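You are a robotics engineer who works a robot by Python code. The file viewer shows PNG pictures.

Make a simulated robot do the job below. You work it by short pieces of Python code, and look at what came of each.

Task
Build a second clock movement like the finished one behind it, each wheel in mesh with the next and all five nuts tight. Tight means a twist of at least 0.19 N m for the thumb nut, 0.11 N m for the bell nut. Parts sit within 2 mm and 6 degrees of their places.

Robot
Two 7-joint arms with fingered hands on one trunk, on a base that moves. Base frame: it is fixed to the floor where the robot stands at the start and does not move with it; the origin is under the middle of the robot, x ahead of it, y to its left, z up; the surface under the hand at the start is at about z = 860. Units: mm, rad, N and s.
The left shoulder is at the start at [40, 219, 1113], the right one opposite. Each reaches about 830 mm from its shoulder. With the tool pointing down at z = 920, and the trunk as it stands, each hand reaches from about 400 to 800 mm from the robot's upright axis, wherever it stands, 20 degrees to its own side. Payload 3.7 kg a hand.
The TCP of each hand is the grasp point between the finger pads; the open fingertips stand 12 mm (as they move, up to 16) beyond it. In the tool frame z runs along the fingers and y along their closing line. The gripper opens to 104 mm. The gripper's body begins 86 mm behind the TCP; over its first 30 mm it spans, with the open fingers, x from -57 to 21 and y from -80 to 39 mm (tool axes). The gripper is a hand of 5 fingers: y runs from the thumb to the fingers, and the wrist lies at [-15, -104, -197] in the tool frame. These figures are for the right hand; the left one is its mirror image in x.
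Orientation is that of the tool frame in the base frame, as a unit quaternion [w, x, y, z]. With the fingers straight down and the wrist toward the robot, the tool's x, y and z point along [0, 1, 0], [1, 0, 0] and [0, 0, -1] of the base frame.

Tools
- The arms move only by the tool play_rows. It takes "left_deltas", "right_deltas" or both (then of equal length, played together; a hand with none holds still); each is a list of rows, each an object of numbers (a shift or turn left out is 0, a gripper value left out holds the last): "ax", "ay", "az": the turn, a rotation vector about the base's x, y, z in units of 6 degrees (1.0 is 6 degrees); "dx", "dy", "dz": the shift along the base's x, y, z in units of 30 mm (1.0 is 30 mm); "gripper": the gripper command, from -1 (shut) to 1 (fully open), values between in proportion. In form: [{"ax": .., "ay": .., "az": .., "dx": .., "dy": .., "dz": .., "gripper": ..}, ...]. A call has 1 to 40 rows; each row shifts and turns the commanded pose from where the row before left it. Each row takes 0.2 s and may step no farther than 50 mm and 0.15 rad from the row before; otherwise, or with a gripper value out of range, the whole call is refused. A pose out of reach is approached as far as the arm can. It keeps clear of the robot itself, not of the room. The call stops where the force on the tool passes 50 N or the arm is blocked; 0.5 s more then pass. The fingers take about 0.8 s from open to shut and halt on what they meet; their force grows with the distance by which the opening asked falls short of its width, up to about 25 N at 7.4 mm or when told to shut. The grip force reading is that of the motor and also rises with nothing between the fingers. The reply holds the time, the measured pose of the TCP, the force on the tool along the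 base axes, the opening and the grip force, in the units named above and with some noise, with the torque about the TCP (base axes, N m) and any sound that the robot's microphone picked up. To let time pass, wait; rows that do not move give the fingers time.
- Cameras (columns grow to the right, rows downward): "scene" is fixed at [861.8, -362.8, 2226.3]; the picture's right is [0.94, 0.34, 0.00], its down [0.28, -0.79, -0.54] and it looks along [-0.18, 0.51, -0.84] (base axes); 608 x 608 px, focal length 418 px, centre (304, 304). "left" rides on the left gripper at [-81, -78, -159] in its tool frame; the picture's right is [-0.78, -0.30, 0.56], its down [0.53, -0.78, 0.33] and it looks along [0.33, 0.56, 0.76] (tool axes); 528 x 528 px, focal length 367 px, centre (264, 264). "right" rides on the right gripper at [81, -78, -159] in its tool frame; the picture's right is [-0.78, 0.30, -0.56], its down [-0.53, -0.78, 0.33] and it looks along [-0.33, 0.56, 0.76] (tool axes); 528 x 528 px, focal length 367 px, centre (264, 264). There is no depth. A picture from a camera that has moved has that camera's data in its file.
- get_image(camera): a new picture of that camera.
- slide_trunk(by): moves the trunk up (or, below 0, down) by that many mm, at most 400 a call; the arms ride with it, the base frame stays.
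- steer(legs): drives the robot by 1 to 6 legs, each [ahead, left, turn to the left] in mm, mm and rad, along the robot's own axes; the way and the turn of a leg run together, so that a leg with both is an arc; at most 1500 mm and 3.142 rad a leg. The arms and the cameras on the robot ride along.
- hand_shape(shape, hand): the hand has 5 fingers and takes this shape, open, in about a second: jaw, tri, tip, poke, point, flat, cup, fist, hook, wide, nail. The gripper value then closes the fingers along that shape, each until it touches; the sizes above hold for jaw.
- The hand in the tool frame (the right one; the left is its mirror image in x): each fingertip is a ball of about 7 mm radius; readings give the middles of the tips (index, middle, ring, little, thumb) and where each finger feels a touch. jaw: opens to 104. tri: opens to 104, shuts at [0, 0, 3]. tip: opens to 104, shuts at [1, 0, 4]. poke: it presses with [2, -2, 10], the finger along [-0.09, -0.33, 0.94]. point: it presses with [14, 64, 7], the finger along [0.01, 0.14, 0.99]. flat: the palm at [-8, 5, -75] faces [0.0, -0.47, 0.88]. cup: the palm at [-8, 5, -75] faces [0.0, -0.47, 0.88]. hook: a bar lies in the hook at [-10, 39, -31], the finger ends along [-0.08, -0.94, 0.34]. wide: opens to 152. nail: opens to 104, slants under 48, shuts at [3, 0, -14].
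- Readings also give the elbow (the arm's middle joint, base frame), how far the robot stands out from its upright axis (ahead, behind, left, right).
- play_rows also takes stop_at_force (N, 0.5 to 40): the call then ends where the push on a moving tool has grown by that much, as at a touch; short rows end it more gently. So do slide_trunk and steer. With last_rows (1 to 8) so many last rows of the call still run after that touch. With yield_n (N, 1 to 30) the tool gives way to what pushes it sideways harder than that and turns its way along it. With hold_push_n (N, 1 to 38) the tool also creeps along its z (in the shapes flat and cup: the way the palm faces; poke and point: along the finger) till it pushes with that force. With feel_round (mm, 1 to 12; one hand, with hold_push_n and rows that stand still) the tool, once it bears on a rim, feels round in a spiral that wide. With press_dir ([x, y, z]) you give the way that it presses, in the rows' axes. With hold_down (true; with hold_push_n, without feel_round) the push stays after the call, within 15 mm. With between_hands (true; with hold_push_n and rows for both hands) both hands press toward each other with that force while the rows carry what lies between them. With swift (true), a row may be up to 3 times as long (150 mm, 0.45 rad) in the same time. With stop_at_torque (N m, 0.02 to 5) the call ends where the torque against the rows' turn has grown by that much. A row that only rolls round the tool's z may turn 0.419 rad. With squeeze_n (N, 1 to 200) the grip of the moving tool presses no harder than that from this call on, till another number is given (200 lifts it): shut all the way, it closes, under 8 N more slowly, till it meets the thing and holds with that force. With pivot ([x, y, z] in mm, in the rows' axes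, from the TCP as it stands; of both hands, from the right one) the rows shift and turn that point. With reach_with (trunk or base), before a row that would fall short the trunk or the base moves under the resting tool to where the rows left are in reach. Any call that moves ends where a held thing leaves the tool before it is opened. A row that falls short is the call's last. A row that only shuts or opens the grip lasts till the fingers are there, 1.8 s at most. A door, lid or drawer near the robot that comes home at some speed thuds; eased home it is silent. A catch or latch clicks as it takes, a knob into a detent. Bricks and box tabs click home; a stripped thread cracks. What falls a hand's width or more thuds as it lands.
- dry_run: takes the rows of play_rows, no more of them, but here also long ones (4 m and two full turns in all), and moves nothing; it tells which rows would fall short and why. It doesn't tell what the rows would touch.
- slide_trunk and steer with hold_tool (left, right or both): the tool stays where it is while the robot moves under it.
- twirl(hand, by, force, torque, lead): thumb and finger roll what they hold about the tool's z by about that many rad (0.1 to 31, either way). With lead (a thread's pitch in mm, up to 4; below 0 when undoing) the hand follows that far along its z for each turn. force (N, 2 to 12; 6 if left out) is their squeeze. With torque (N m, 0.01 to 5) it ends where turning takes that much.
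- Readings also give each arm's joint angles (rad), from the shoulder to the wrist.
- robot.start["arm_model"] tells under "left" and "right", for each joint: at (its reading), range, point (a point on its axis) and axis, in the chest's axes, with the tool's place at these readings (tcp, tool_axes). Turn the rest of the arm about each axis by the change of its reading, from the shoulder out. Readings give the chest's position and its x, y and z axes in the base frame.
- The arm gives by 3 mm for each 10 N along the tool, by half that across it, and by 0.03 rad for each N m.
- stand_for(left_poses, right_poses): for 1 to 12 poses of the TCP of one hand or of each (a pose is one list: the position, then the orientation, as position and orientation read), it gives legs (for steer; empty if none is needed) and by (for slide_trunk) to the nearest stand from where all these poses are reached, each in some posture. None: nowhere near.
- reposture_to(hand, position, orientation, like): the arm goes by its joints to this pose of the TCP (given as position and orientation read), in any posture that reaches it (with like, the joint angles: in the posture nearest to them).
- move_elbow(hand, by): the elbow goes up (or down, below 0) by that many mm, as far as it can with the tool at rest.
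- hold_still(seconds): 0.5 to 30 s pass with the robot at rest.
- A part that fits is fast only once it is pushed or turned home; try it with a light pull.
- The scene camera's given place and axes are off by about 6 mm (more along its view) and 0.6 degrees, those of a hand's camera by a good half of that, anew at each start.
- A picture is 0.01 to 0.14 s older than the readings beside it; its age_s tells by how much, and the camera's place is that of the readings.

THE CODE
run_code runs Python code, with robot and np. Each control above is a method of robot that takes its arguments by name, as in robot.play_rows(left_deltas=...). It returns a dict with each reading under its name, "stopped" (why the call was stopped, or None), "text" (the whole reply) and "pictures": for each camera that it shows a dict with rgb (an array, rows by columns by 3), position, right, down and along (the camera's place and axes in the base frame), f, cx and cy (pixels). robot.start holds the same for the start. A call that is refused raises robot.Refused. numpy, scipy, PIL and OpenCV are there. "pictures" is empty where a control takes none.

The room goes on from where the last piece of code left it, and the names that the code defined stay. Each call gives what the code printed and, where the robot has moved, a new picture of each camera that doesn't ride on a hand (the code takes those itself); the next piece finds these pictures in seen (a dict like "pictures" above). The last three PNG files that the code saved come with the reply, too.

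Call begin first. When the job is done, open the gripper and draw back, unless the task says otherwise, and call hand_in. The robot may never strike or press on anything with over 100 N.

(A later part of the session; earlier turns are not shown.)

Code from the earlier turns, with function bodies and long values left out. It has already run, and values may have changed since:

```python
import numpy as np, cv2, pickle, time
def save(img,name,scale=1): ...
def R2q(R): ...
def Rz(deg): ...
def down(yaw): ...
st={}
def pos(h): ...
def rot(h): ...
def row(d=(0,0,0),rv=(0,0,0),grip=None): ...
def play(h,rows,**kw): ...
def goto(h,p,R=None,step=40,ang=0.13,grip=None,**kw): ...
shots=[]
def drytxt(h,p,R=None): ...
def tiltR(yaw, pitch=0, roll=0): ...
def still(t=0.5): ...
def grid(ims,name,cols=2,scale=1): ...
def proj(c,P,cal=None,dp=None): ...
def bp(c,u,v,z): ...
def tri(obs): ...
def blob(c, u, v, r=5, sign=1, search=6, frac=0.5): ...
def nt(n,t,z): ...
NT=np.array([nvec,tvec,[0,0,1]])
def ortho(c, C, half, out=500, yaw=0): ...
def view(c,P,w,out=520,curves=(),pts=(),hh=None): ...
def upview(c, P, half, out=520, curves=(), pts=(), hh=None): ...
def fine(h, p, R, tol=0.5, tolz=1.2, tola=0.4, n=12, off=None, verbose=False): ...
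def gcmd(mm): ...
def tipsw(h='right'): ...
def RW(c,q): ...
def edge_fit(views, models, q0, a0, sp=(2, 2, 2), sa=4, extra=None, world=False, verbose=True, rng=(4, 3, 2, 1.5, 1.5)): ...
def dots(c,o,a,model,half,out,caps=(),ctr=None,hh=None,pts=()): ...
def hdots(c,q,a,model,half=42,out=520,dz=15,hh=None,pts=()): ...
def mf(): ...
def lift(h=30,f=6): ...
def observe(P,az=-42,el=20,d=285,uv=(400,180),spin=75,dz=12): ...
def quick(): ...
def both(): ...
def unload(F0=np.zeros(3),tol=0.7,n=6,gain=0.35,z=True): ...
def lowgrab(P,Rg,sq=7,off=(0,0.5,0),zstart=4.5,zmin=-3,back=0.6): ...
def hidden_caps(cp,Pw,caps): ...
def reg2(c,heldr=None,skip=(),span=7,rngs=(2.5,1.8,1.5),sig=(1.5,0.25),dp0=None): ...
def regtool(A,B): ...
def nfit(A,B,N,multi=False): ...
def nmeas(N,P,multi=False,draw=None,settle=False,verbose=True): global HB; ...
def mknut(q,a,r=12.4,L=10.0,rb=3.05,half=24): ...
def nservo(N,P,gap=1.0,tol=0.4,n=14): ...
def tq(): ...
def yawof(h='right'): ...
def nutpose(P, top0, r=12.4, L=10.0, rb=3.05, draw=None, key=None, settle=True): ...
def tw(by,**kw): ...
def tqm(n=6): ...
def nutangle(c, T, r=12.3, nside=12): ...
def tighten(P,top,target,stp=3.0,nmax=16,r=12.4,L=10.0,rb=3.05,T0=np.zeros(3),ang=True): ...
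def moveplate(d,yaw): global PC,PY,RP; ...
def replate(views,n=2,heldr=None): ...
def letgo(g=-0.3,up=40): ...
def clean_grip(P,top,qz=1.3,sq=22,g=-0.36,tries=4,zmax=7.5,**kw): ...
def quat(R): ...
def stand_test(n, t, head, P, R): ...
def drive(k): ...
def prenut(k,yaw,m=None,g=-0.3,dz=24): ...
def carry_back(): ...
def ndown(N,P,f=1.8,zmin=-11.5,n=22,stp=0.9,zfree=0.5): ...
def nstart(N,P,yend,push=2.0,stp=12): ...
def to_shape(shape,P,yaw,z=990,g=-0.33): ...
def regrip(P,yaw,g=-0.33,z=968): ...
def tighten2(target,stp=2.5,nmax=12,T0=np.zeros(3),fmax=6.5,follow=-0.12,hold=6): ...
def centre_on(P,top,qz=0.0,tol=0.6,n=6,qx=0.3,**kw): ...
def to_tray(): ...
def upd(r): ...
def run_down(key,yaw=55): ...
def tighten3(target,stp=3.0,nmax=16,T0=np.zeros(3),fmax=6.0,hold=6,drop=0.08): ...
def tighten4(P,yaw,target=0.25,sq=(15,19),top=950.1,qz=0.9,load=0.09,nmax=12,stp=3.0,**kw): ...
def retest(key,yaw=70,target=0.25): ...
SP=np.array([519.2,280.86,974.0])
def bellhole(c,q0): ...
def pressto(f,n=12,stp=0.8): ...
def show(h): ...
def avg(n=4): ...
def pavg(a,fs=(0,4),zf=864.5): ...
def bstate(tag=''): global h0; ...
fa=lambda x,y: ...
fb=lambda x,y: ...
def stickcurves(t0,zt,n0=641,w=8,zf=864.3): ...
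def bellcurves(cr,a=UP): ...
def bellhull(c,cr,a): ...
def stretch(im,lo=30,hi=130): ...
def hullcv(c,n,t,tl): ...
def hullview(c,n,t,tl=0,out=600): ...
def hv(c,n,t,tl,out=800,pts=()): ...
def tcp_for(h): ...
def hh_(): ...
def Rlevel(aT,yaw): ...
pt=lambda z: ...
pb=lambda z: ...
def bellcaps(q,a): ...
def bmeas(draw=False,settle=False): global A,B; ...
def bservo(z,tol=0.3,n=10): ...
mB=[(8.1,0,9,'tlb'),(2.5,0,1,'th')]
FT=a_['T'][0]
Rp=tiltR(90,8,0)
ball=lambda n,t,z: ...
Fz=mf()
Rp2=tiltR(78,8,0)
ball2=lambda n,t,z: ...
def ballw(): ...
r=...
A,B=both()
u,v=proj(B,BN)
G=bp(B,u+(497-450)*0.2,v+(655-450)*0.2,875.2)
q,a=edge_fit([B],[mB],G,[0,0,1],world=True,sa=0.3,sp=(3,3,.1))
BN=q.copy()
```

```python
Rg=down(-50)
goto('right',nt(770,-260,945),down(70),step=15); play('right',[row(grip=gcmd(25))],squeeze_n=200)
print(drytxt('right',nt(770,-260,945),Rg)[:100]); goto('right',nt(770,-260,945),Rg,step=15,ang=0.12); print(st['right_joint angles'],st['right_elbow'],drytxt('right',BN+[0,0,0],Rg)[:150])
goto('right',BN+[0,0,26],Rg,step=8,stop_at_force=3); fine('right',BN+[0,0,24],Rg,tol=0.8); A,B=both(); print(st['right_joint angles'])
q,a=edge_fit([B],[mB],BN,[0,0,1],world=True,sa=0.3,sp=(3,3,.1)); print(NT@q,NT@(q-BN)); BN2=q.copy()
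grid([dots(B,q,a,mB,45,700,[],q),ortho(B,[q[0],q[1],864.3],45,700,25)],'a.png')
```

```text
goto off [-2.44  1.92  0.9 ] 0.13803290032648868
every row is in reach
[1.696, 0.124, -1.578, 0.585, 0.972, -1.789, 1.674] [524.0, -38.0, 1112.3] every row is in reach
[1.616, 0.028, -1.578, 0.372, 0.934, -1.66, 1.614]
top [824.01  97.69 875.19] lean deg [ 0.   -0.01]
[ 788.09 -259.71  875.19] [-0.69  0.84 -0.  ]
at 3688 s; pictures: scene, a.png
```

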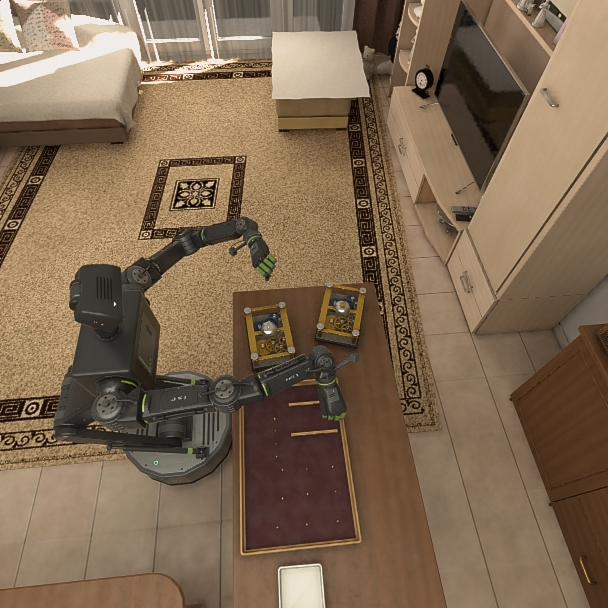

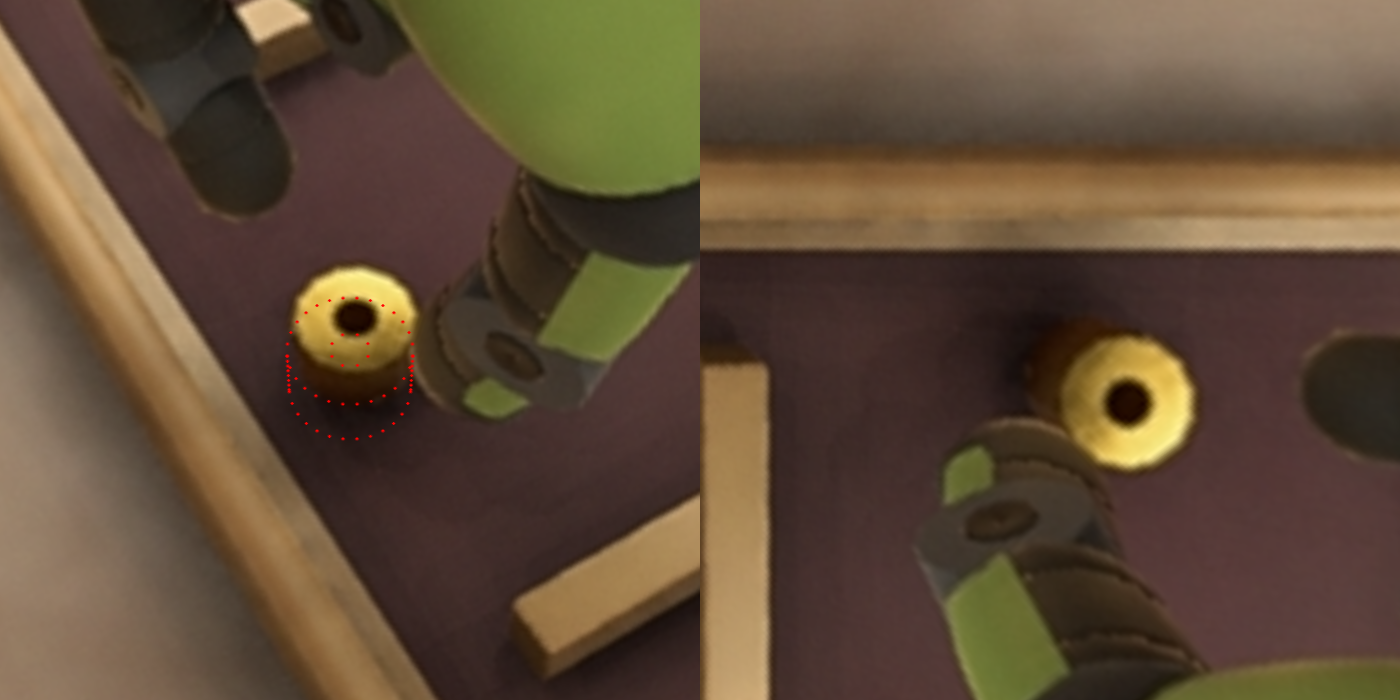

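```python
Bp=[c for c in shots if c['hand']=='right'][-2]; print(Bp['tp'])
ua=blob(Bp,*proj(Bp,BN),r=4,sign=-1,search=4); ub=blob(B,*proj(B,BN+[0,0,4]),r=4,sign=-1,search=6); P,res=tri([(Bp,*ua),(B,*ub)]); print(NT@P,res)
q,a=edge_fit([Bp,B],[mB,mB],P,[0,0,1],world=True,sa=0.3,sp=(3,3,3)); print(NT@q); BN=q.copy()
grid([dots(c,q,a,mB,18,700,[],q-[0,0,5]) for c in (Bp,B)],'a.png')
```

```text
[816.6  97.7 911. ]
[ 786.26 -260.79  879.32] [[0.5, 0.4], [-0.2, 0.7]]
top [822.65  96.07 879.77] lean deg [-0.02 -0.02]
[ 786.17 -260.6   879.77]
at 3688 s; pictures: a.png
```

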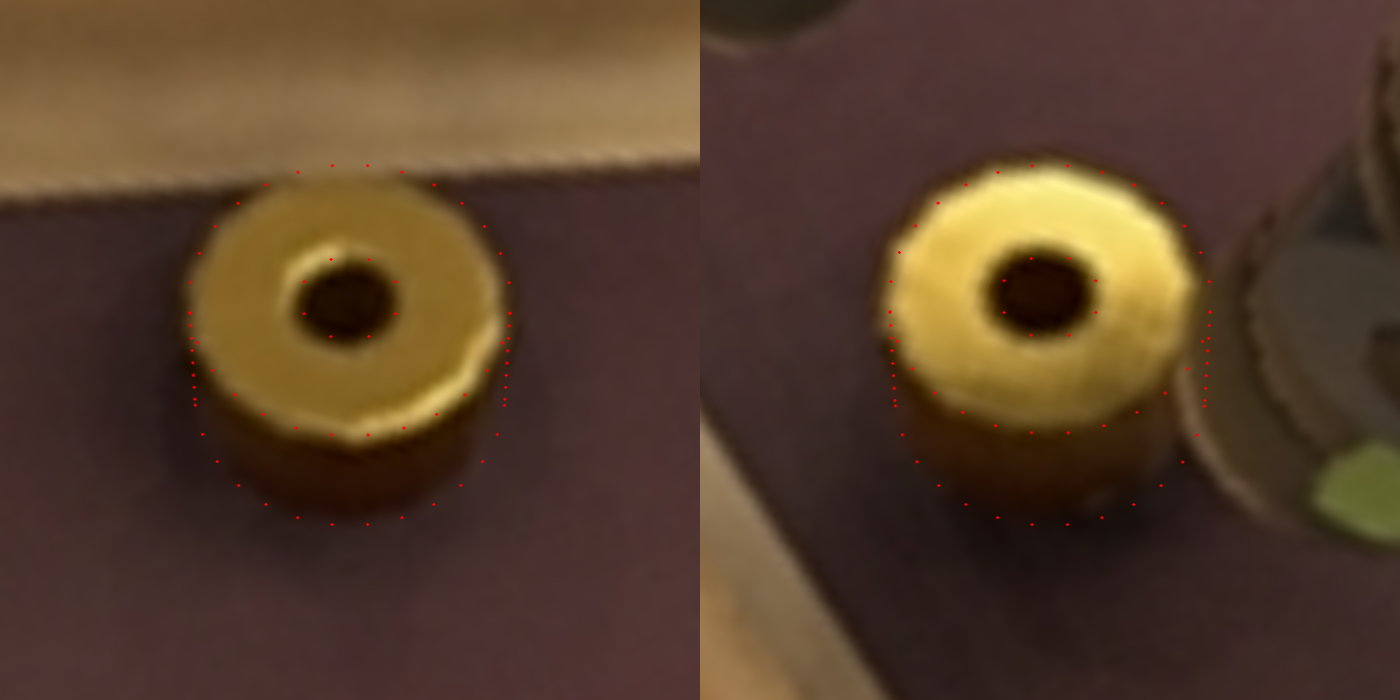

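```python
P=bp(B,*ub,878.3); print(NT@P); P[2]=877.0
c=lowgrab(P,Rg,sq=7,zstart=3.5,zmin=-1.5)
lift(30); A,B=quick(); Pq=RW(B,np.array([0,-0.5,-1.0])); grid([view(c,P,60,700),view(B,Pq,60,700)],'a.png')
```

```text
[ 786.04 -261.75  878.3 ]
[ 0.1  -0.35  3.  ] [ 0.01 -0.44 -0.49] [True, False, False, False, False]
[-0.4   0.05  2.4 ] [-0.22 -0.52 -0.35] [True, False, False, False, False]
[ 0.8  -0.15  1.4 ] [ 0.24 -0.27 -0.63] [True, False, False, False, False]
[-0.1   0.55  1.1 ] [ 0.37 -0.39  1.02] [True, False, False, False, True]
gap 14.3 gf 7.6 [[-0.2, 7.0, 4.0], None, None, None, [0.5, -9.1, 2.7]] [[1.1, 12.4, 4.0], [-7.0, -3.4, -55.3], [-25.5, -6.8, -62.9], [-36.3, -7.3, -68.0], [0.8, -13.9, 2.7]] [1.2  1.15 0.3 ] [-0.27 -0.6  -0.25]
lifted [823.1  94.  906.3] [ 0.25 -0.17 -0.29] [[0.8, 7.6, 4.1], None, None, None, [0.5, -8.1, 1.9]] gf 6.5
at 3699 s; pictures: scene, a.png
```

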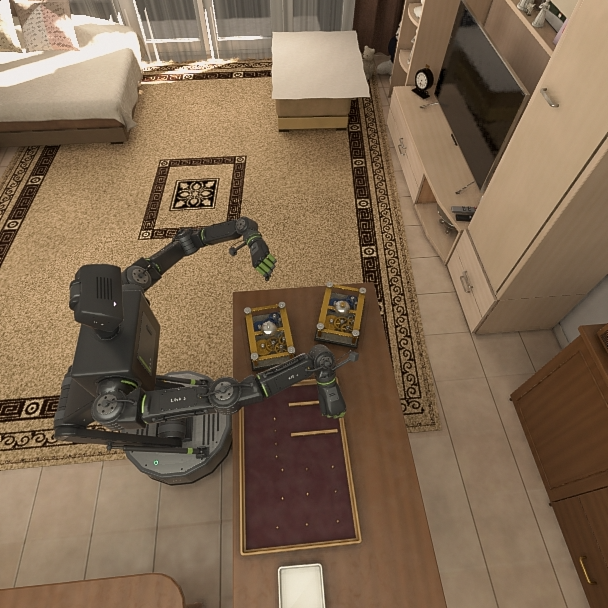

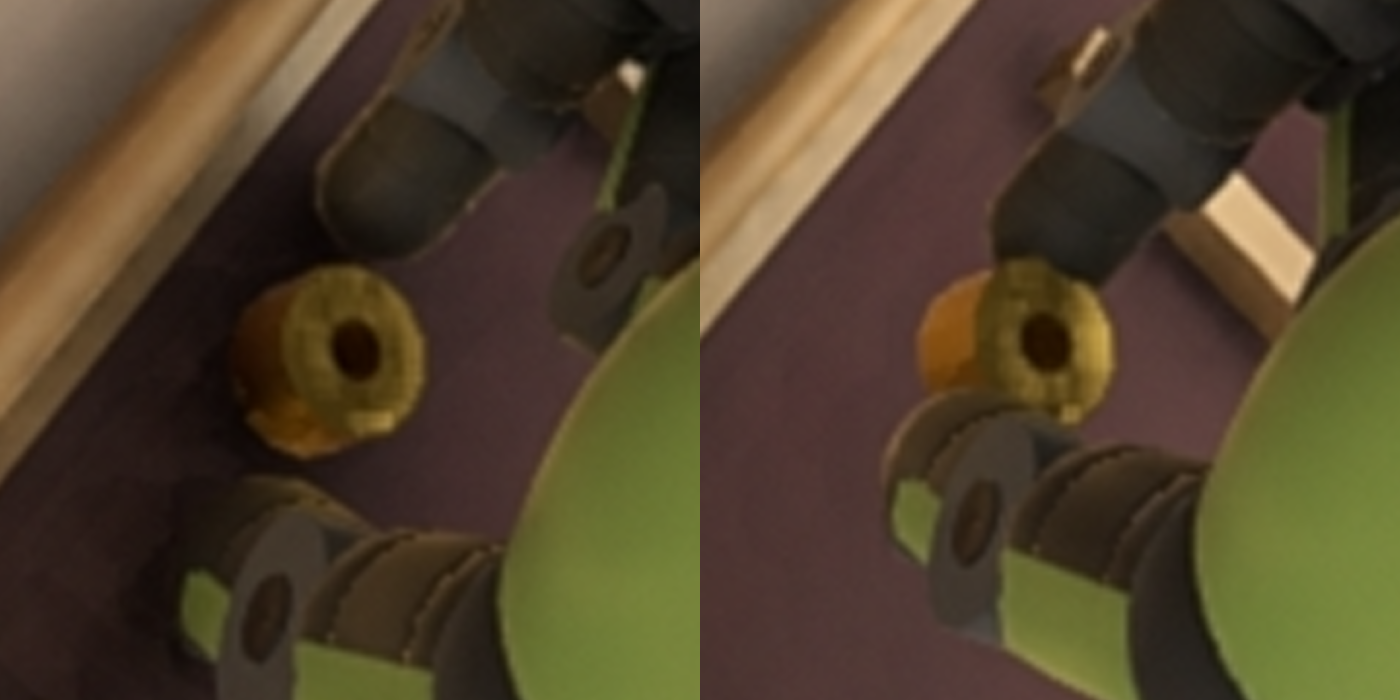

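```python
goto('right',nt(740,-260,945),down(-50),step=12); goto('right',nt(660,-250,960),down(75),step=12,ang=0.1)
r=upd(robot.slide_trunk(by=52)); print(r['stopped'],pos('right'),pos('left'),st['chest position'],st['right_finger_gap'])
goto('right',nt(660,-250,1030),down(75),step=15)
observe(SP,az=-45,el=9,d=300,dz=0,spin=75)
goto('right',[SP[0],SP[1],1030],down(75),step=25); goto('right',[SP[0],SP[1],996],down(75),step=8,stop_at_force=3); fine('right',np.array([SP[0],SP[1],994]),down(75),tol=0.8,n=5)
A,B=both(); F0=mf(); print(st['right_finger_gap'],st['right_joint angles'])
hr_=(np.array([0,0,2.]),np.array([0,0,8.]),10.5); reg2(B,hr_); reg2(A,hr_,span=5); regtool(A,B)
mBl=[(8,0,8.5,'tlbw'),(4.8,8.5,13,'lb')]; mBo=[(8,0,8.5,'tlb'),(2.5,0,1,'th')]
q,a=edge_fit([A,B],[mBl,mBo],np.array([0.5,-0.5,-1.0]),[0,0,-1],sp=(1.5,1.5,1.5),sa=2.5)
grid([hdots(A,q,a,mBl,22,800,9,pts=[SP]),hdots(B,q,a,mBo,22,800,6)],'a.png'); save(upview(A,RW(B,q-a*9),22,900),'b.png')
```

```text
goto off [-2.42 -0.45  2.3 ] 0.2147373107626586
None [ 701.7   50.9 1013.8] [ 491.4  430.9 1100.2] [114.4, 6.4, 1121.6] 11.6
observer [ 630.  181. 1034.] minz 993 posts 93 axis 114 every row is in reach
goto off [-0.54 -3.34  0.73] 0.28080892302212557
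14.0 [1.676, 0.309, -1.473, 1.66, 1.351, -1.138, 0.548]
top [0.11 0.96 1.07] lean deg [-0.41  1.18]
at 3716 s; pictures: scene, a.png, b.png
```

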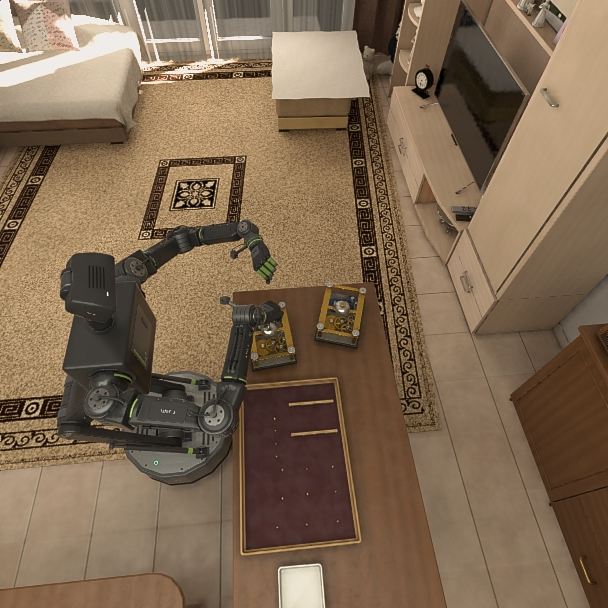

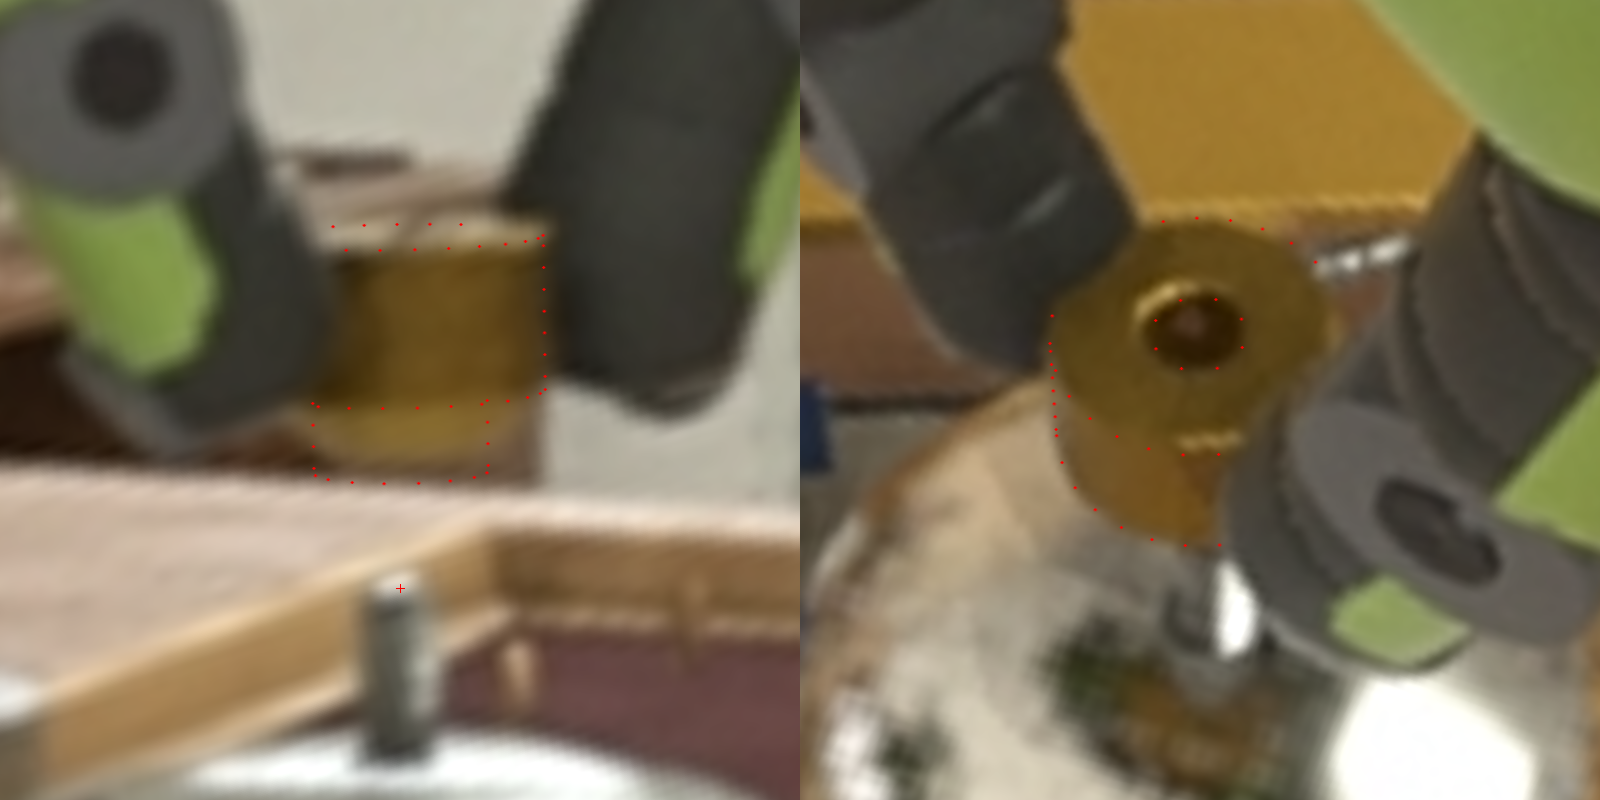

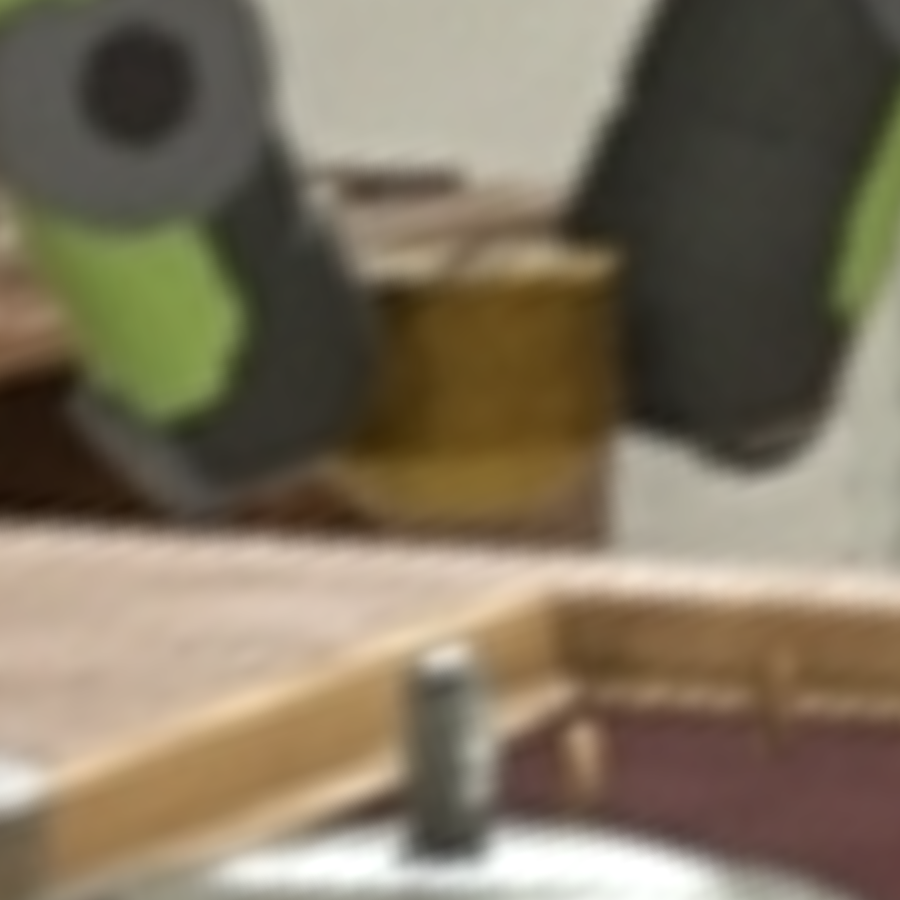

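```python
_hc0=hidden_caps
def hidden_caps(cp,Pw,caps):
    bc=[(np.array([SP[0],SP[1],948.])+Rz(a_)@[14,0,0],np.array([SP[0],SP[1],950.])+Rz(a_)@[14,0,0],15.0) for a_ in range(0,360,45)]
    return _hc0(cp,Pw,list(caps)+bc)
Nn=mknut(q,a,r=8.0,L=11.8,rb=2.5,half=20); Nn.ml=[(8,0,8.5,'tlbw')]; Nn.mo=[(8,0,8.5,'tlb'),(2.5,0,1,'th')]
Pn=SP.copy(); nmeas(Nn,Pn,True); print(nservo(Nn,Pn,gap=1.6,tol=0.35)); nmeas(Nn,Pn,False,'a.png')
```

```text
1.277 [0.05 0.98 1.04] [-0.31  1.3 ]
1.277 [0.04 0.99 1.09] [-0.57  1.39]
1.278 [0.02 1.01 1.12] [-0.77  1.47]
1.285 [-0.03  1.02  1.19] [-1.17  1.39]
foot [-0.77  0.74  7.74] lean [1.23 0.91] q [-0.03  1.02  1.19] F [0. 0. 0.] dp [ 0.4 -0.5  0.7]
foot [-0.79  0.79  7.77] lean [1.2  1.08] q [-0.    1.09  1.14] F [0. 0. 0.] dp [ 0.4 -0.5  0.6]
foot [-0.46 -0.02  3.61] lean [-0.74  0.83] q [0.03 1.04 1.04] F [ 0.09 -0.6  -0.5 ] dp [ 0.  -0.2 -0.1]
foot [-0.11 -0.09  1.91] lean [-0.23  2.75] q [0.11 0.99 0.89] F [ 0.02 -0.47 -0.09] dp [-0.6  1.2 -0.3]
True
foot [-0.16 -0.17  1.91] lean [0.08 3.24] q [0.09 1.02 0.89] F [ 0.02 -0.47 -0.09] dp [-0.6  1.1 -0.3]
at 3718 s; pictures: scene, a.png
```

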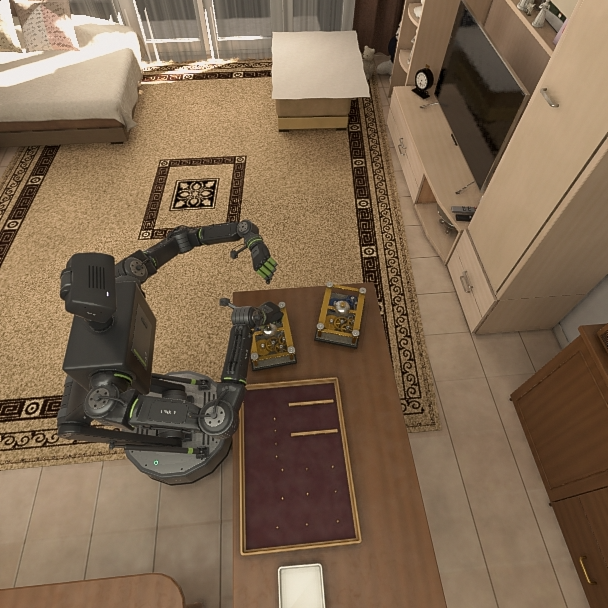

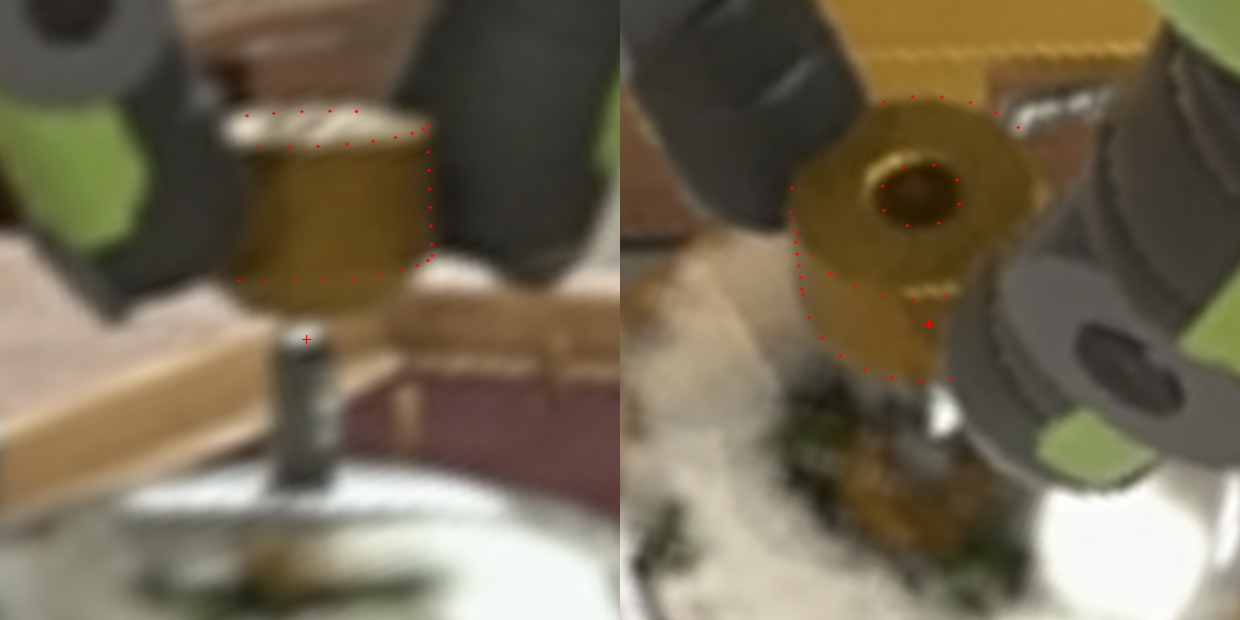

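```python
def nfit(A,B,N,multi=False):
    return edge_fit([A,B],[N.ml,N.mo],N.q,N.a0,sp=(1.5,1.5,0.6),sa=0.8,verbose=False,rng=(3,2,1.5,1.5))
Nn.a0=np.array([0,0.008,-1.]); Nn.a=Nn.a0.copy(); F0=F0+[0.03,-0.35,-0.2]
nmeas(Nn,Pn); e=ndown(Nn,Pn,f=1.8,zmin=-11,stp=0.8); nmeas(Nn,Pn,False,'a.png')
```

```text
foot [-0.    0.37  1.96] lean [-0.88  0.32] q [0.12 0.94 0.81] F [-0.01 -0.12  0.11] dp [-0.6  1.2 -0.3]
foot [-0.66  0.18  1.08] lean [-0.97  0.39] q [0.13 0.87 0.89] F [-0.33 -0.05 -0.08] dp [-0.4 -0.2  1.2]
foot [-0.67 -0.43  0.61] lean [-1.01  0.76] q [0.05 0.76 0.86] F [-0.46  0.46  0.2 ] dp [-0.4 -0.1  1.2]
foot [-0.38  0.88 -0.84] lean [-0.83  0.15] q [0.39 1.09 0.83] F [-0.21 -0.07  0.02] dp [ 1.1 -0.4  0.3]
foot [-0.38  0.42 -2.45] lean [-1.44  0.18] q [0.38 1.45 0.92] F [0.04 0.57 0.25] dp [-0.1  0.   0.3]
foot [-0.11 -0.08 -3.57] lean [-1.32  0.12] q [0.04 1.35 1.48] F [0.11 0.75 0.38] dp [-0.   0.   0.1]
foot [ 0.03  0.64 -5.06] lean [-0.76  0.16] q [0.02 1.09 1.69] F [-0.2   0.02 -0.02] dp [ 0.6 -0.8 -0.6]
foot [ 0.23  0.54 -5.52] lean [-1.07  0.36] q [-0.33  1.33  1.83] F [0.1  0.37 0.14] dp [-0.4 -0.8 -0.5]
foot [ 0.36  0.22 -6.18] lean [-0.95  0.3 ] q [-0.3   1.2   1.71] F [0.64 0.74 0.35] dp [-0.2 -0.8 -0.7]
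foot [ 0.5   0.31 -6.5 ] lean [-1.05  0.24] q [-0.46  1.21  1.94] F [0.88 0.59 0.16] dp [-0.8 -1.   0.1]
foot [ 0.62  0.45 -7.07] lean [-0.62 -0.24] q [-0.46  0.97  1.51] F [ 1.26 -1.09  0.34] dp [ 0.8 -0.2 -0.3]
foot [ 0.58  0.48 -7.19] lean [-0.46 -0.28] q [-0.42  0.79  1.21] F [ 0.75 -0.91  0.98] dp [ 0.7 -0.3 -0.2]
foot [ 0.57  0.31 -7.01] lean [-0.71 -0.15] q [-0.22  1.08  0.5 ] F [0.71 0.8  1.94] dp [-0.6 -0.8  0.2]
foot [ 0.57  0.34 -6.93] lean [-0.8  -0.17] q [-0.2   1.08  0.41] F [0.71 0.8  1.94] dp [-0.6 -0.8  0.2]
at 3730 s; pictures: scene, a.png
```

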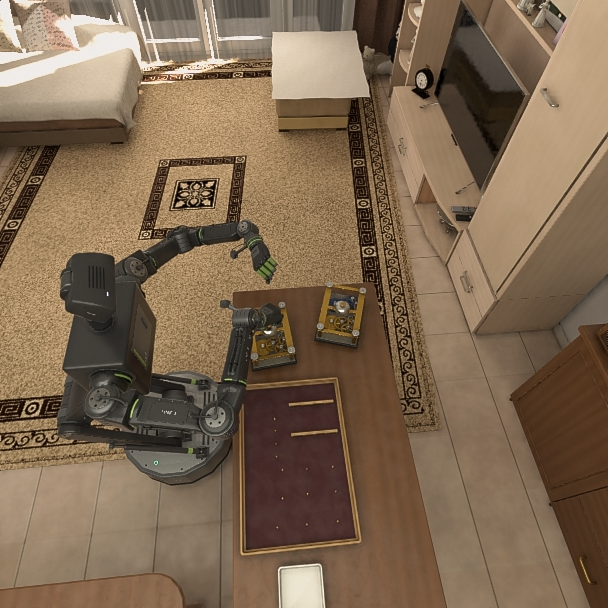

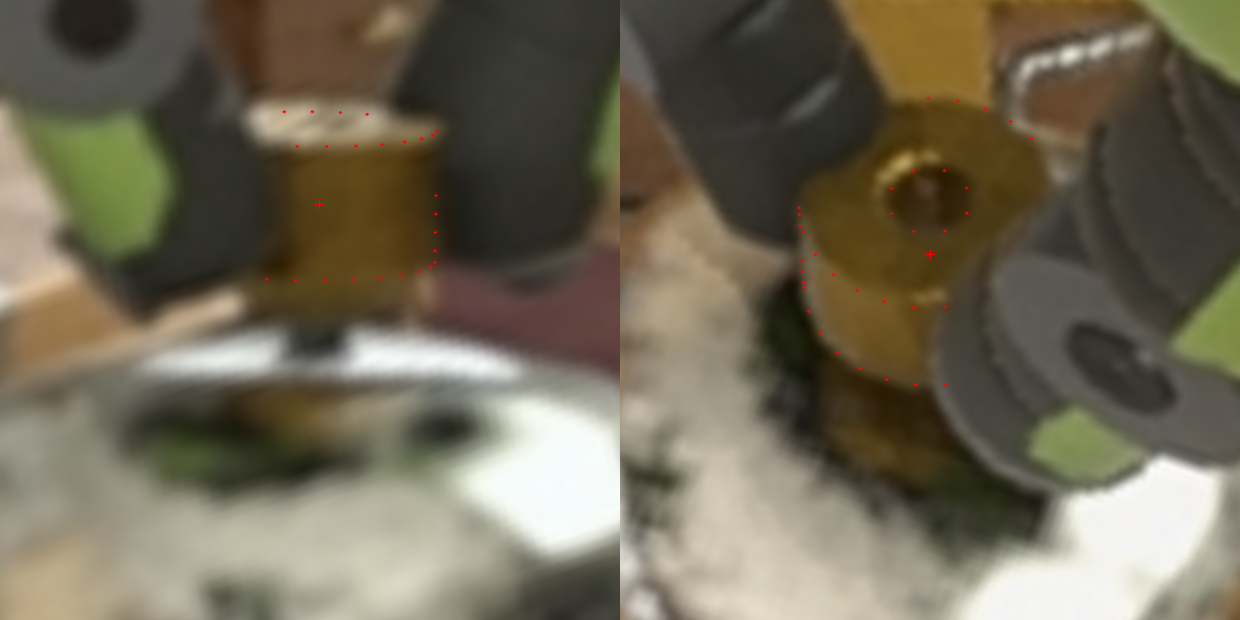

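```python
nstart(Nn,Pn,25); nmeas(Nn,Pn,False,'a.png')
```

```text
yaw 62.3 [0.02 0.01 0.02] foot [ 0.55  0.27 -7.01] lean [-0.72 -0.03] q [-0.4   0.6   0.06] F [-0.65  0.02  3.09] dp [-0.2 -0.5 -0.1]
yaw 49.8 [0.   0.01 0.01] foot [ 0.1  -0.29 -6.8 ] lean [-0.8  0.2] q [-0.5   0.13  0.22] F [-0.58 -1.05  2.45] dp [-0.6 -0.4 -0.6]
yaw 37.5 [0.01 0.   0.04] foot [ 0.06  0.05 -6.93] lean [-1.02  0.17] q [0.06 0.35 0.06] F [-0.35  0.09  1.42] dp [-0.6  0.6  0.5]
yaw 25.0 [-0.03  0.    0.02] foot [ 0.11 -0.11 -7.  ] lean [-0.71  0.11] q [-0.03  0.76 -0.04] F [-0.73 -1.03  1.58] dp [-0.4  0.7 -0. ]
foot [ 0.04 -0.1  -6.95] lean [-0.74  0.13] q [ 0.01  0.71 -0.09] F [-0.73 -1.03  1.58] dp [-0.4  0.7 -0. ]
at 3736 s; pictures: scene, a.png
```

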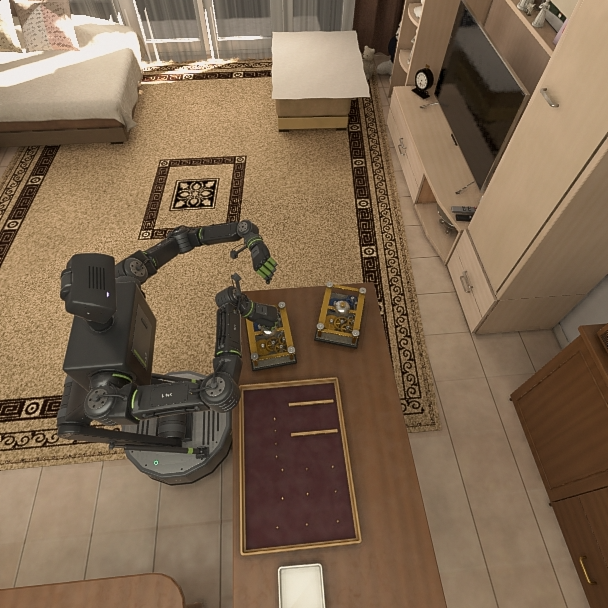

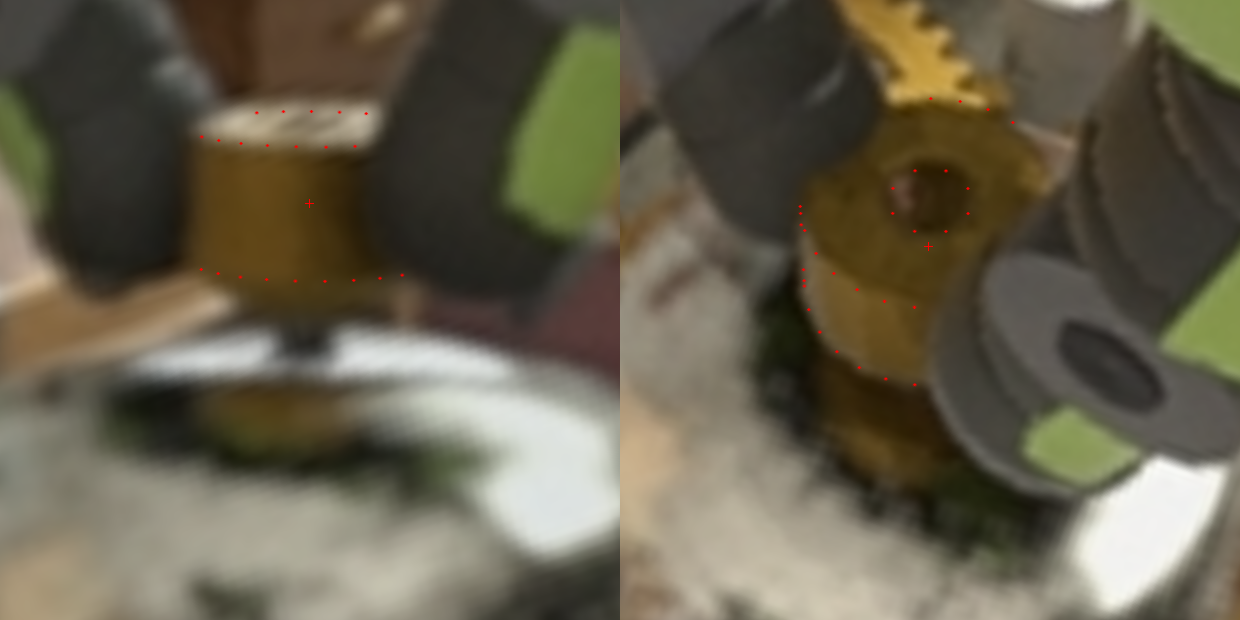

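```python
NK=dict(r=8.0,L=8.5,rb=2.5)
unload(F0); play('right',[row(grip=gcmd(26)),row()],squeeze_n=200); play('right',[row([0,0,4])]*4,stop_at_force=4)
goto('right',[SP[0],SP[1],996],down(60),step=8,ang=0.1)
top=centre_on(SP,978.8,qz=0.0,qx=0,**NK); print('top',top,mf())
r=tw(6.3,force=5,lead=1.1); T,qn=nutpose(SP,top-1.1,draw='a.png',**NK); print(mf(),st['right_finger_gap'])
```

```text
load [ 0.29 -0.39  0.74]
nut top [  0.39   0.13 978.93] score 1.28 in tool [-1.23  1.58 17.41] dp [-0.4 -0.2 -0.5]
nut top [  0.13   0.37 979.05] score 1.33 in tool [ 0.52  0.94 -0.2 ] dp [ 0.2 -0.1  0.9]
nut top [  0.17   0.31 978.99] score 1.31 in tool [ 0.51  0.08 -0.48] dp [ 0.1 -0.2  0.7]
top 978.9931926154364 [-0.23 -0.27  0.03]
{'stopped': None, 'time': 3769.9, 'fingers rolled': 6.336, 'strokes': 9} moved [-0.1 -0.2 -0.5] yaw 60.1 t 21
['fingers rolled: 6.336', 'strokes: 9']
nut top [  0.08   0.24 977.85] score 1.32 in tool [0.41 0.18 0.21] dp [ 0.2 -0.2  0.7]
[0.23 0.12 0.12] 21.9
at 3770 s; pictures: scene, a.png
```

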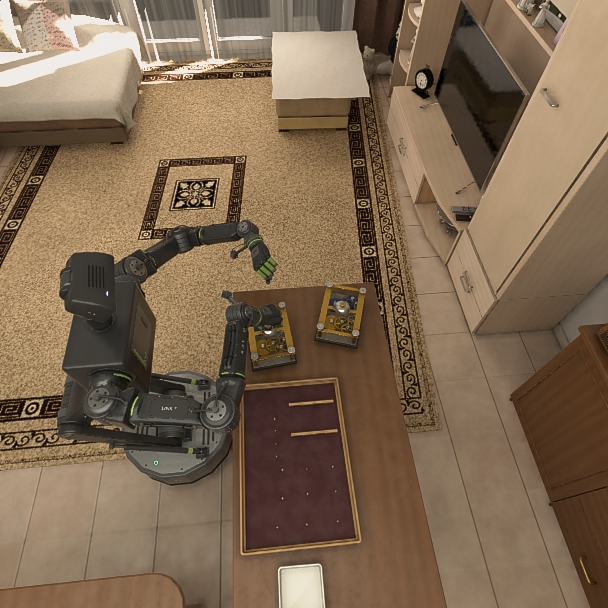

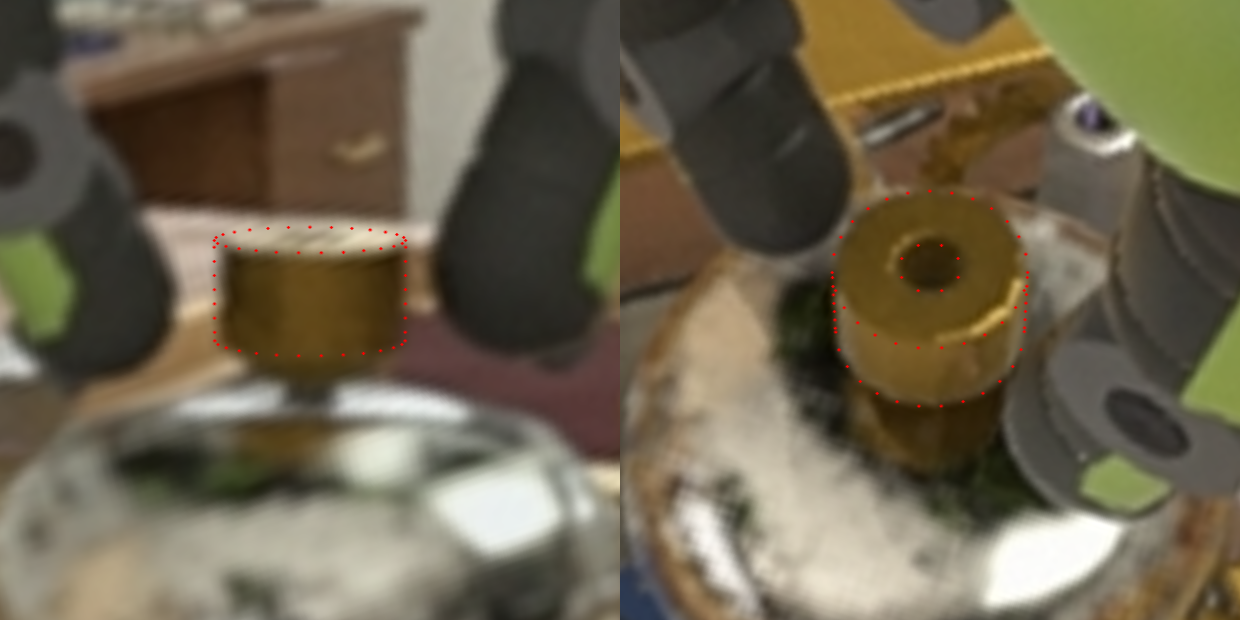

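```python
top=T[2]
r=tw(6.3,force=6,lead=1.1,torque=0.035); T,qn=nutpose(SP,top-1.1,**NK); print(mf(),st['right_finger_gap']); top=T[2]
if r['stopped'] is None and r['fingers rolled']>6:
    top=centre_on(SP,top,qz=0.8,qx=0,**NK)
    r=tw(3.2,force=6,lead=1.1,torque=0.035); 
T,qn=nutpose(SP,top-0.5,draw='a.png',**NK); print(mf(),st['right_finger_gap']); top=T[2]
```

```text
{'stopped': None, 'time': 3789.4, 'fingers rolled': 6.266, 'strokes': 8} moved [ 0.8  0.5 -1. ] yaw 60.1 t 19
['fingers rolled: 6.266', 'strokes: 8']
nut top [  0.28   0.3  976.55] score 1.29 in tool [0.19 0.17 0.93] dp [ 0.3 -0.4  0.7]
[-0.05  0.3  -0.21] 20.7
nut top [  0.33   0.3  976.49] score 1.30 in tool [0.13 0.22 0.95] dp [ 0.3 -0.4  0.7]
{'stopped': None, 'time': 3803.4, 'fingers rolled': 3.194, 'strokes': 5} moved [-0.7  0.3 -0.7] yaw 60.1 t 13
['fingers rolled: 3.194', 'strokes: 5']
nut top [  0.36   0.33 975.84] score 1.30 in tool [0.16 0.16 0.88] dp [ 0.2  0.5 -0.2]
[-0.21  0.34  0.14] 19.2
at 3804 s; pictures: scene, a.png
```

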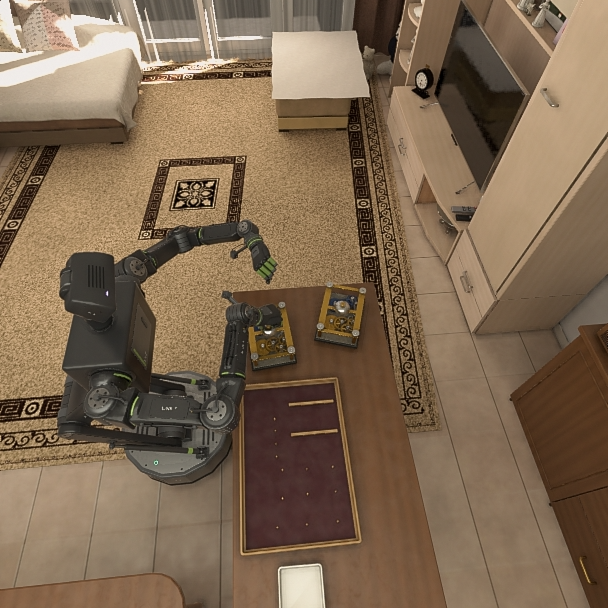

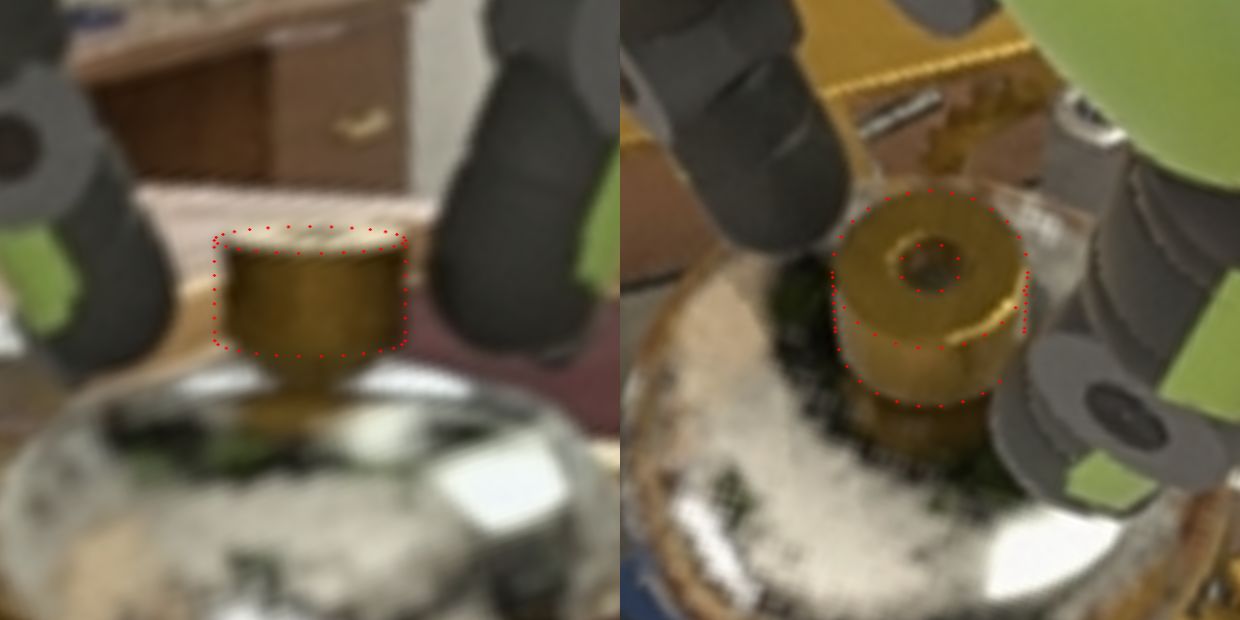

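```python
for i in range(4):
    r=tw(1.6,force=6,lead=1.3,torque=0.035); T,qn=nutpose(SP,top-0.3,draw='a.png',**NK); print(mf(),st['right_finger_gap'],tq()); dtop=top-T[2]; top=T[2]
    if r['stopped'] or r['fingers rolled']<1.4 or dtop<0.1: break
```

```text
{'stopped': None, 'time': 3813.1, 'fingers rolled': 1.606, 'strokes': 3} moved [-0.1  0.  -0.6] yaw 60.1 t 9
['fingers rolled: 1.606', 'strokes: 3']
nut top [  0.32   0.32 975.75] score 1.31 in tool [0.04 0.21 0.56] dp [ 0.1  0.5 -0.1]
[0.4  0.33 0.02] 18.7 [0. 0. 0.]
at 3814 s; pictures: scene, a.png
```

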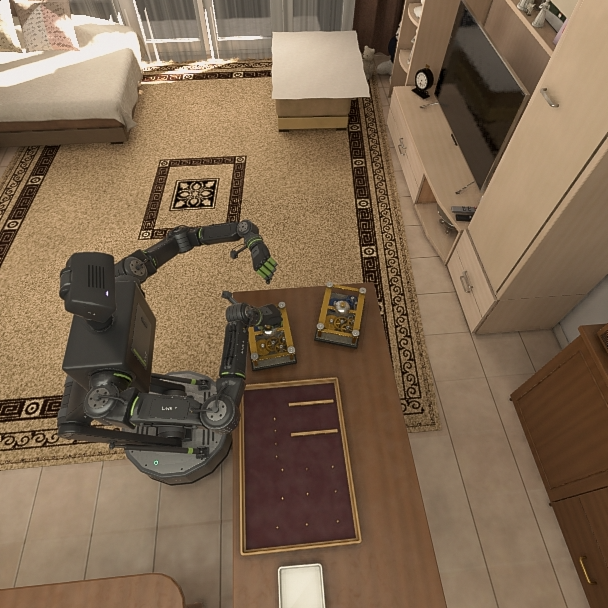

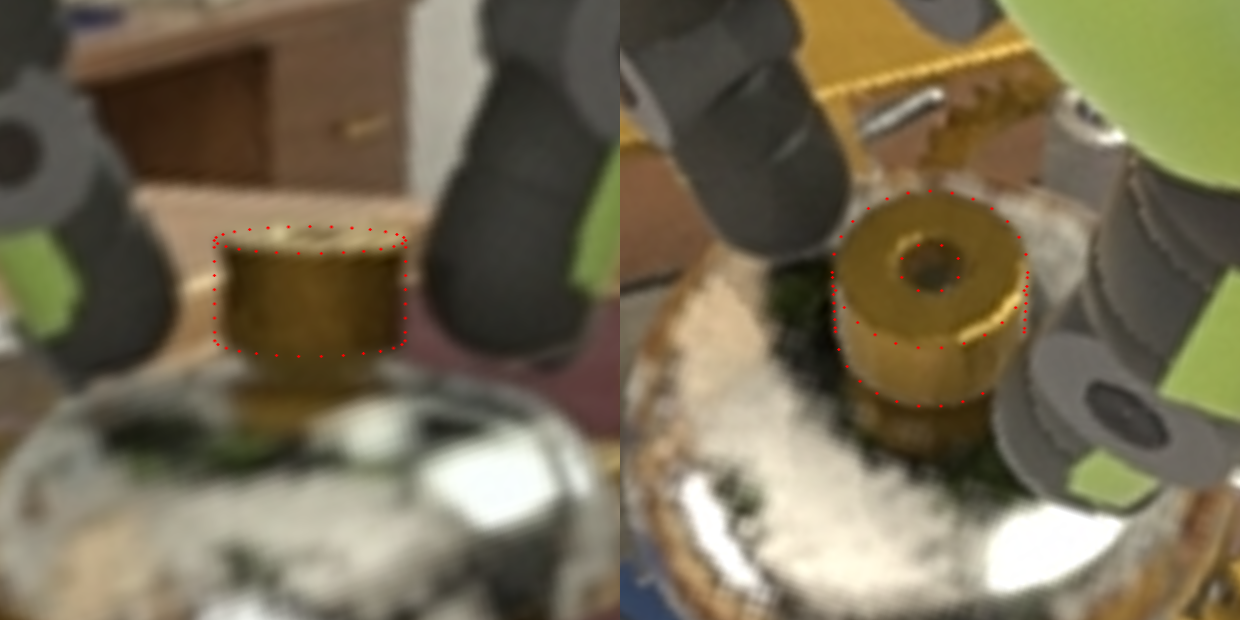

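```python
regrip(SP,85,g=gcmd(26),z=top+18)
T0=clean_grip(SP,top,qz=0.6,sq=13,g=gcmd(26),qx=0.0,**NK)
ok_=tighten3(0.075,stp=6,nmax=10,T0=T0*0.5,drop=0.05); print(ok_)
```

```text
nut top [  0.35   0.3  975.63] score 1.30 in tool [ 0.49  1.36 17.91] dp [-0.  -1.9  1.2]
nut top [  0.05   0.09 975.84] score 1.30 in tool [ 0.11 -0.13  0.52] dp [ 0.6 -0.2  1.3]
gf 13.1 [[1.1, 8.4, 3.8], None, None, None, [0.5, -8.7, 2.8]] [ 0.04 -1.26 -0.11] zero [-0.01 -0.    0.  ]
yaw 78.9 Tz 0.002 Ftool [ 1.24 -3.03  0.1 ] gf 12.4 [[0.9, 10.4, 3.5], [-8.1, -2.7, -58.2], [-0.3, -13.5, 2.9]]
yaw 73.0 Tz 0.033 Ftool [ 0.58 -1.75  0.04] gf 13.6 [[0.9, 10.4, 3.5], [-8.1, -2.7, -58.2], [-0.3, -13.5, 2.9]]
yaw 66.9 Tz 0.059 Ftool [ 0.35 -0.37  0.17] gf 12.5 [[1.5, 12.0, 4.5], [-8.1, -2.7, -58.2], [-0.1, -13.1, 2.2]]
yaw 60.6 Tz 0.053 Ftool [ 0.81 -0.88 -0.33] gf 12.8 [[1.2, 10.8, 4.1], [-8.1, -2.7, -58.2], [-0.1, -13.1, 2.2]]
yaw 54.8 Tz 0.053 Ftool [ 0.13 -2.66 -0.1 ] gf 13.3 [[1.2, 10.8, 4.1], [-8.1, -2.7, -58.2], [-0.5, -14.0, 3.0]]
yaw 49.0 Tz 0.069 Ftool [-1.3  -0.38  0.12] gf 12.9 [[0.1, 11.8, 4.1], [-8.1, -2.7, -58.2], [-0.5, -13.4, 3.2]]
yaw 42.9 Tz 0.053 Ftool [-1.74 -2.34 -0.34] gf 12.7 [[0.8, 10.9, 4.0], [-8.1, -2.7, -58.2], [-0.5, -13.4, 3.2]]
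yaw 37.2 Tz 0.049 Ftool [-2.84 -1.23  0.55] gf 12.8 [[1.6, 12.1, 3.7], [-8.1, -2.7, -58.2], [-0.5, -13.4, 3.2]]
yaw 30.9 Tz 0.066 Ftool [-2.02 -1.36  0.15] gf 12.3 [[1.6, 12.1, 3.7], [-8.1, -2.7, -58.2], [-0.2, -13.2, 3.4]]
yaw 25.1 Tz -0.034 Ftool [6.25 0.49 0.14] gf 12.6 [[3.6, 9.9, 3.6], [-8.1, -2.7, -58.2], [4.3, -9.5, 2.6]]
slip or side force
False
at 3841 s; pictures: scene
```

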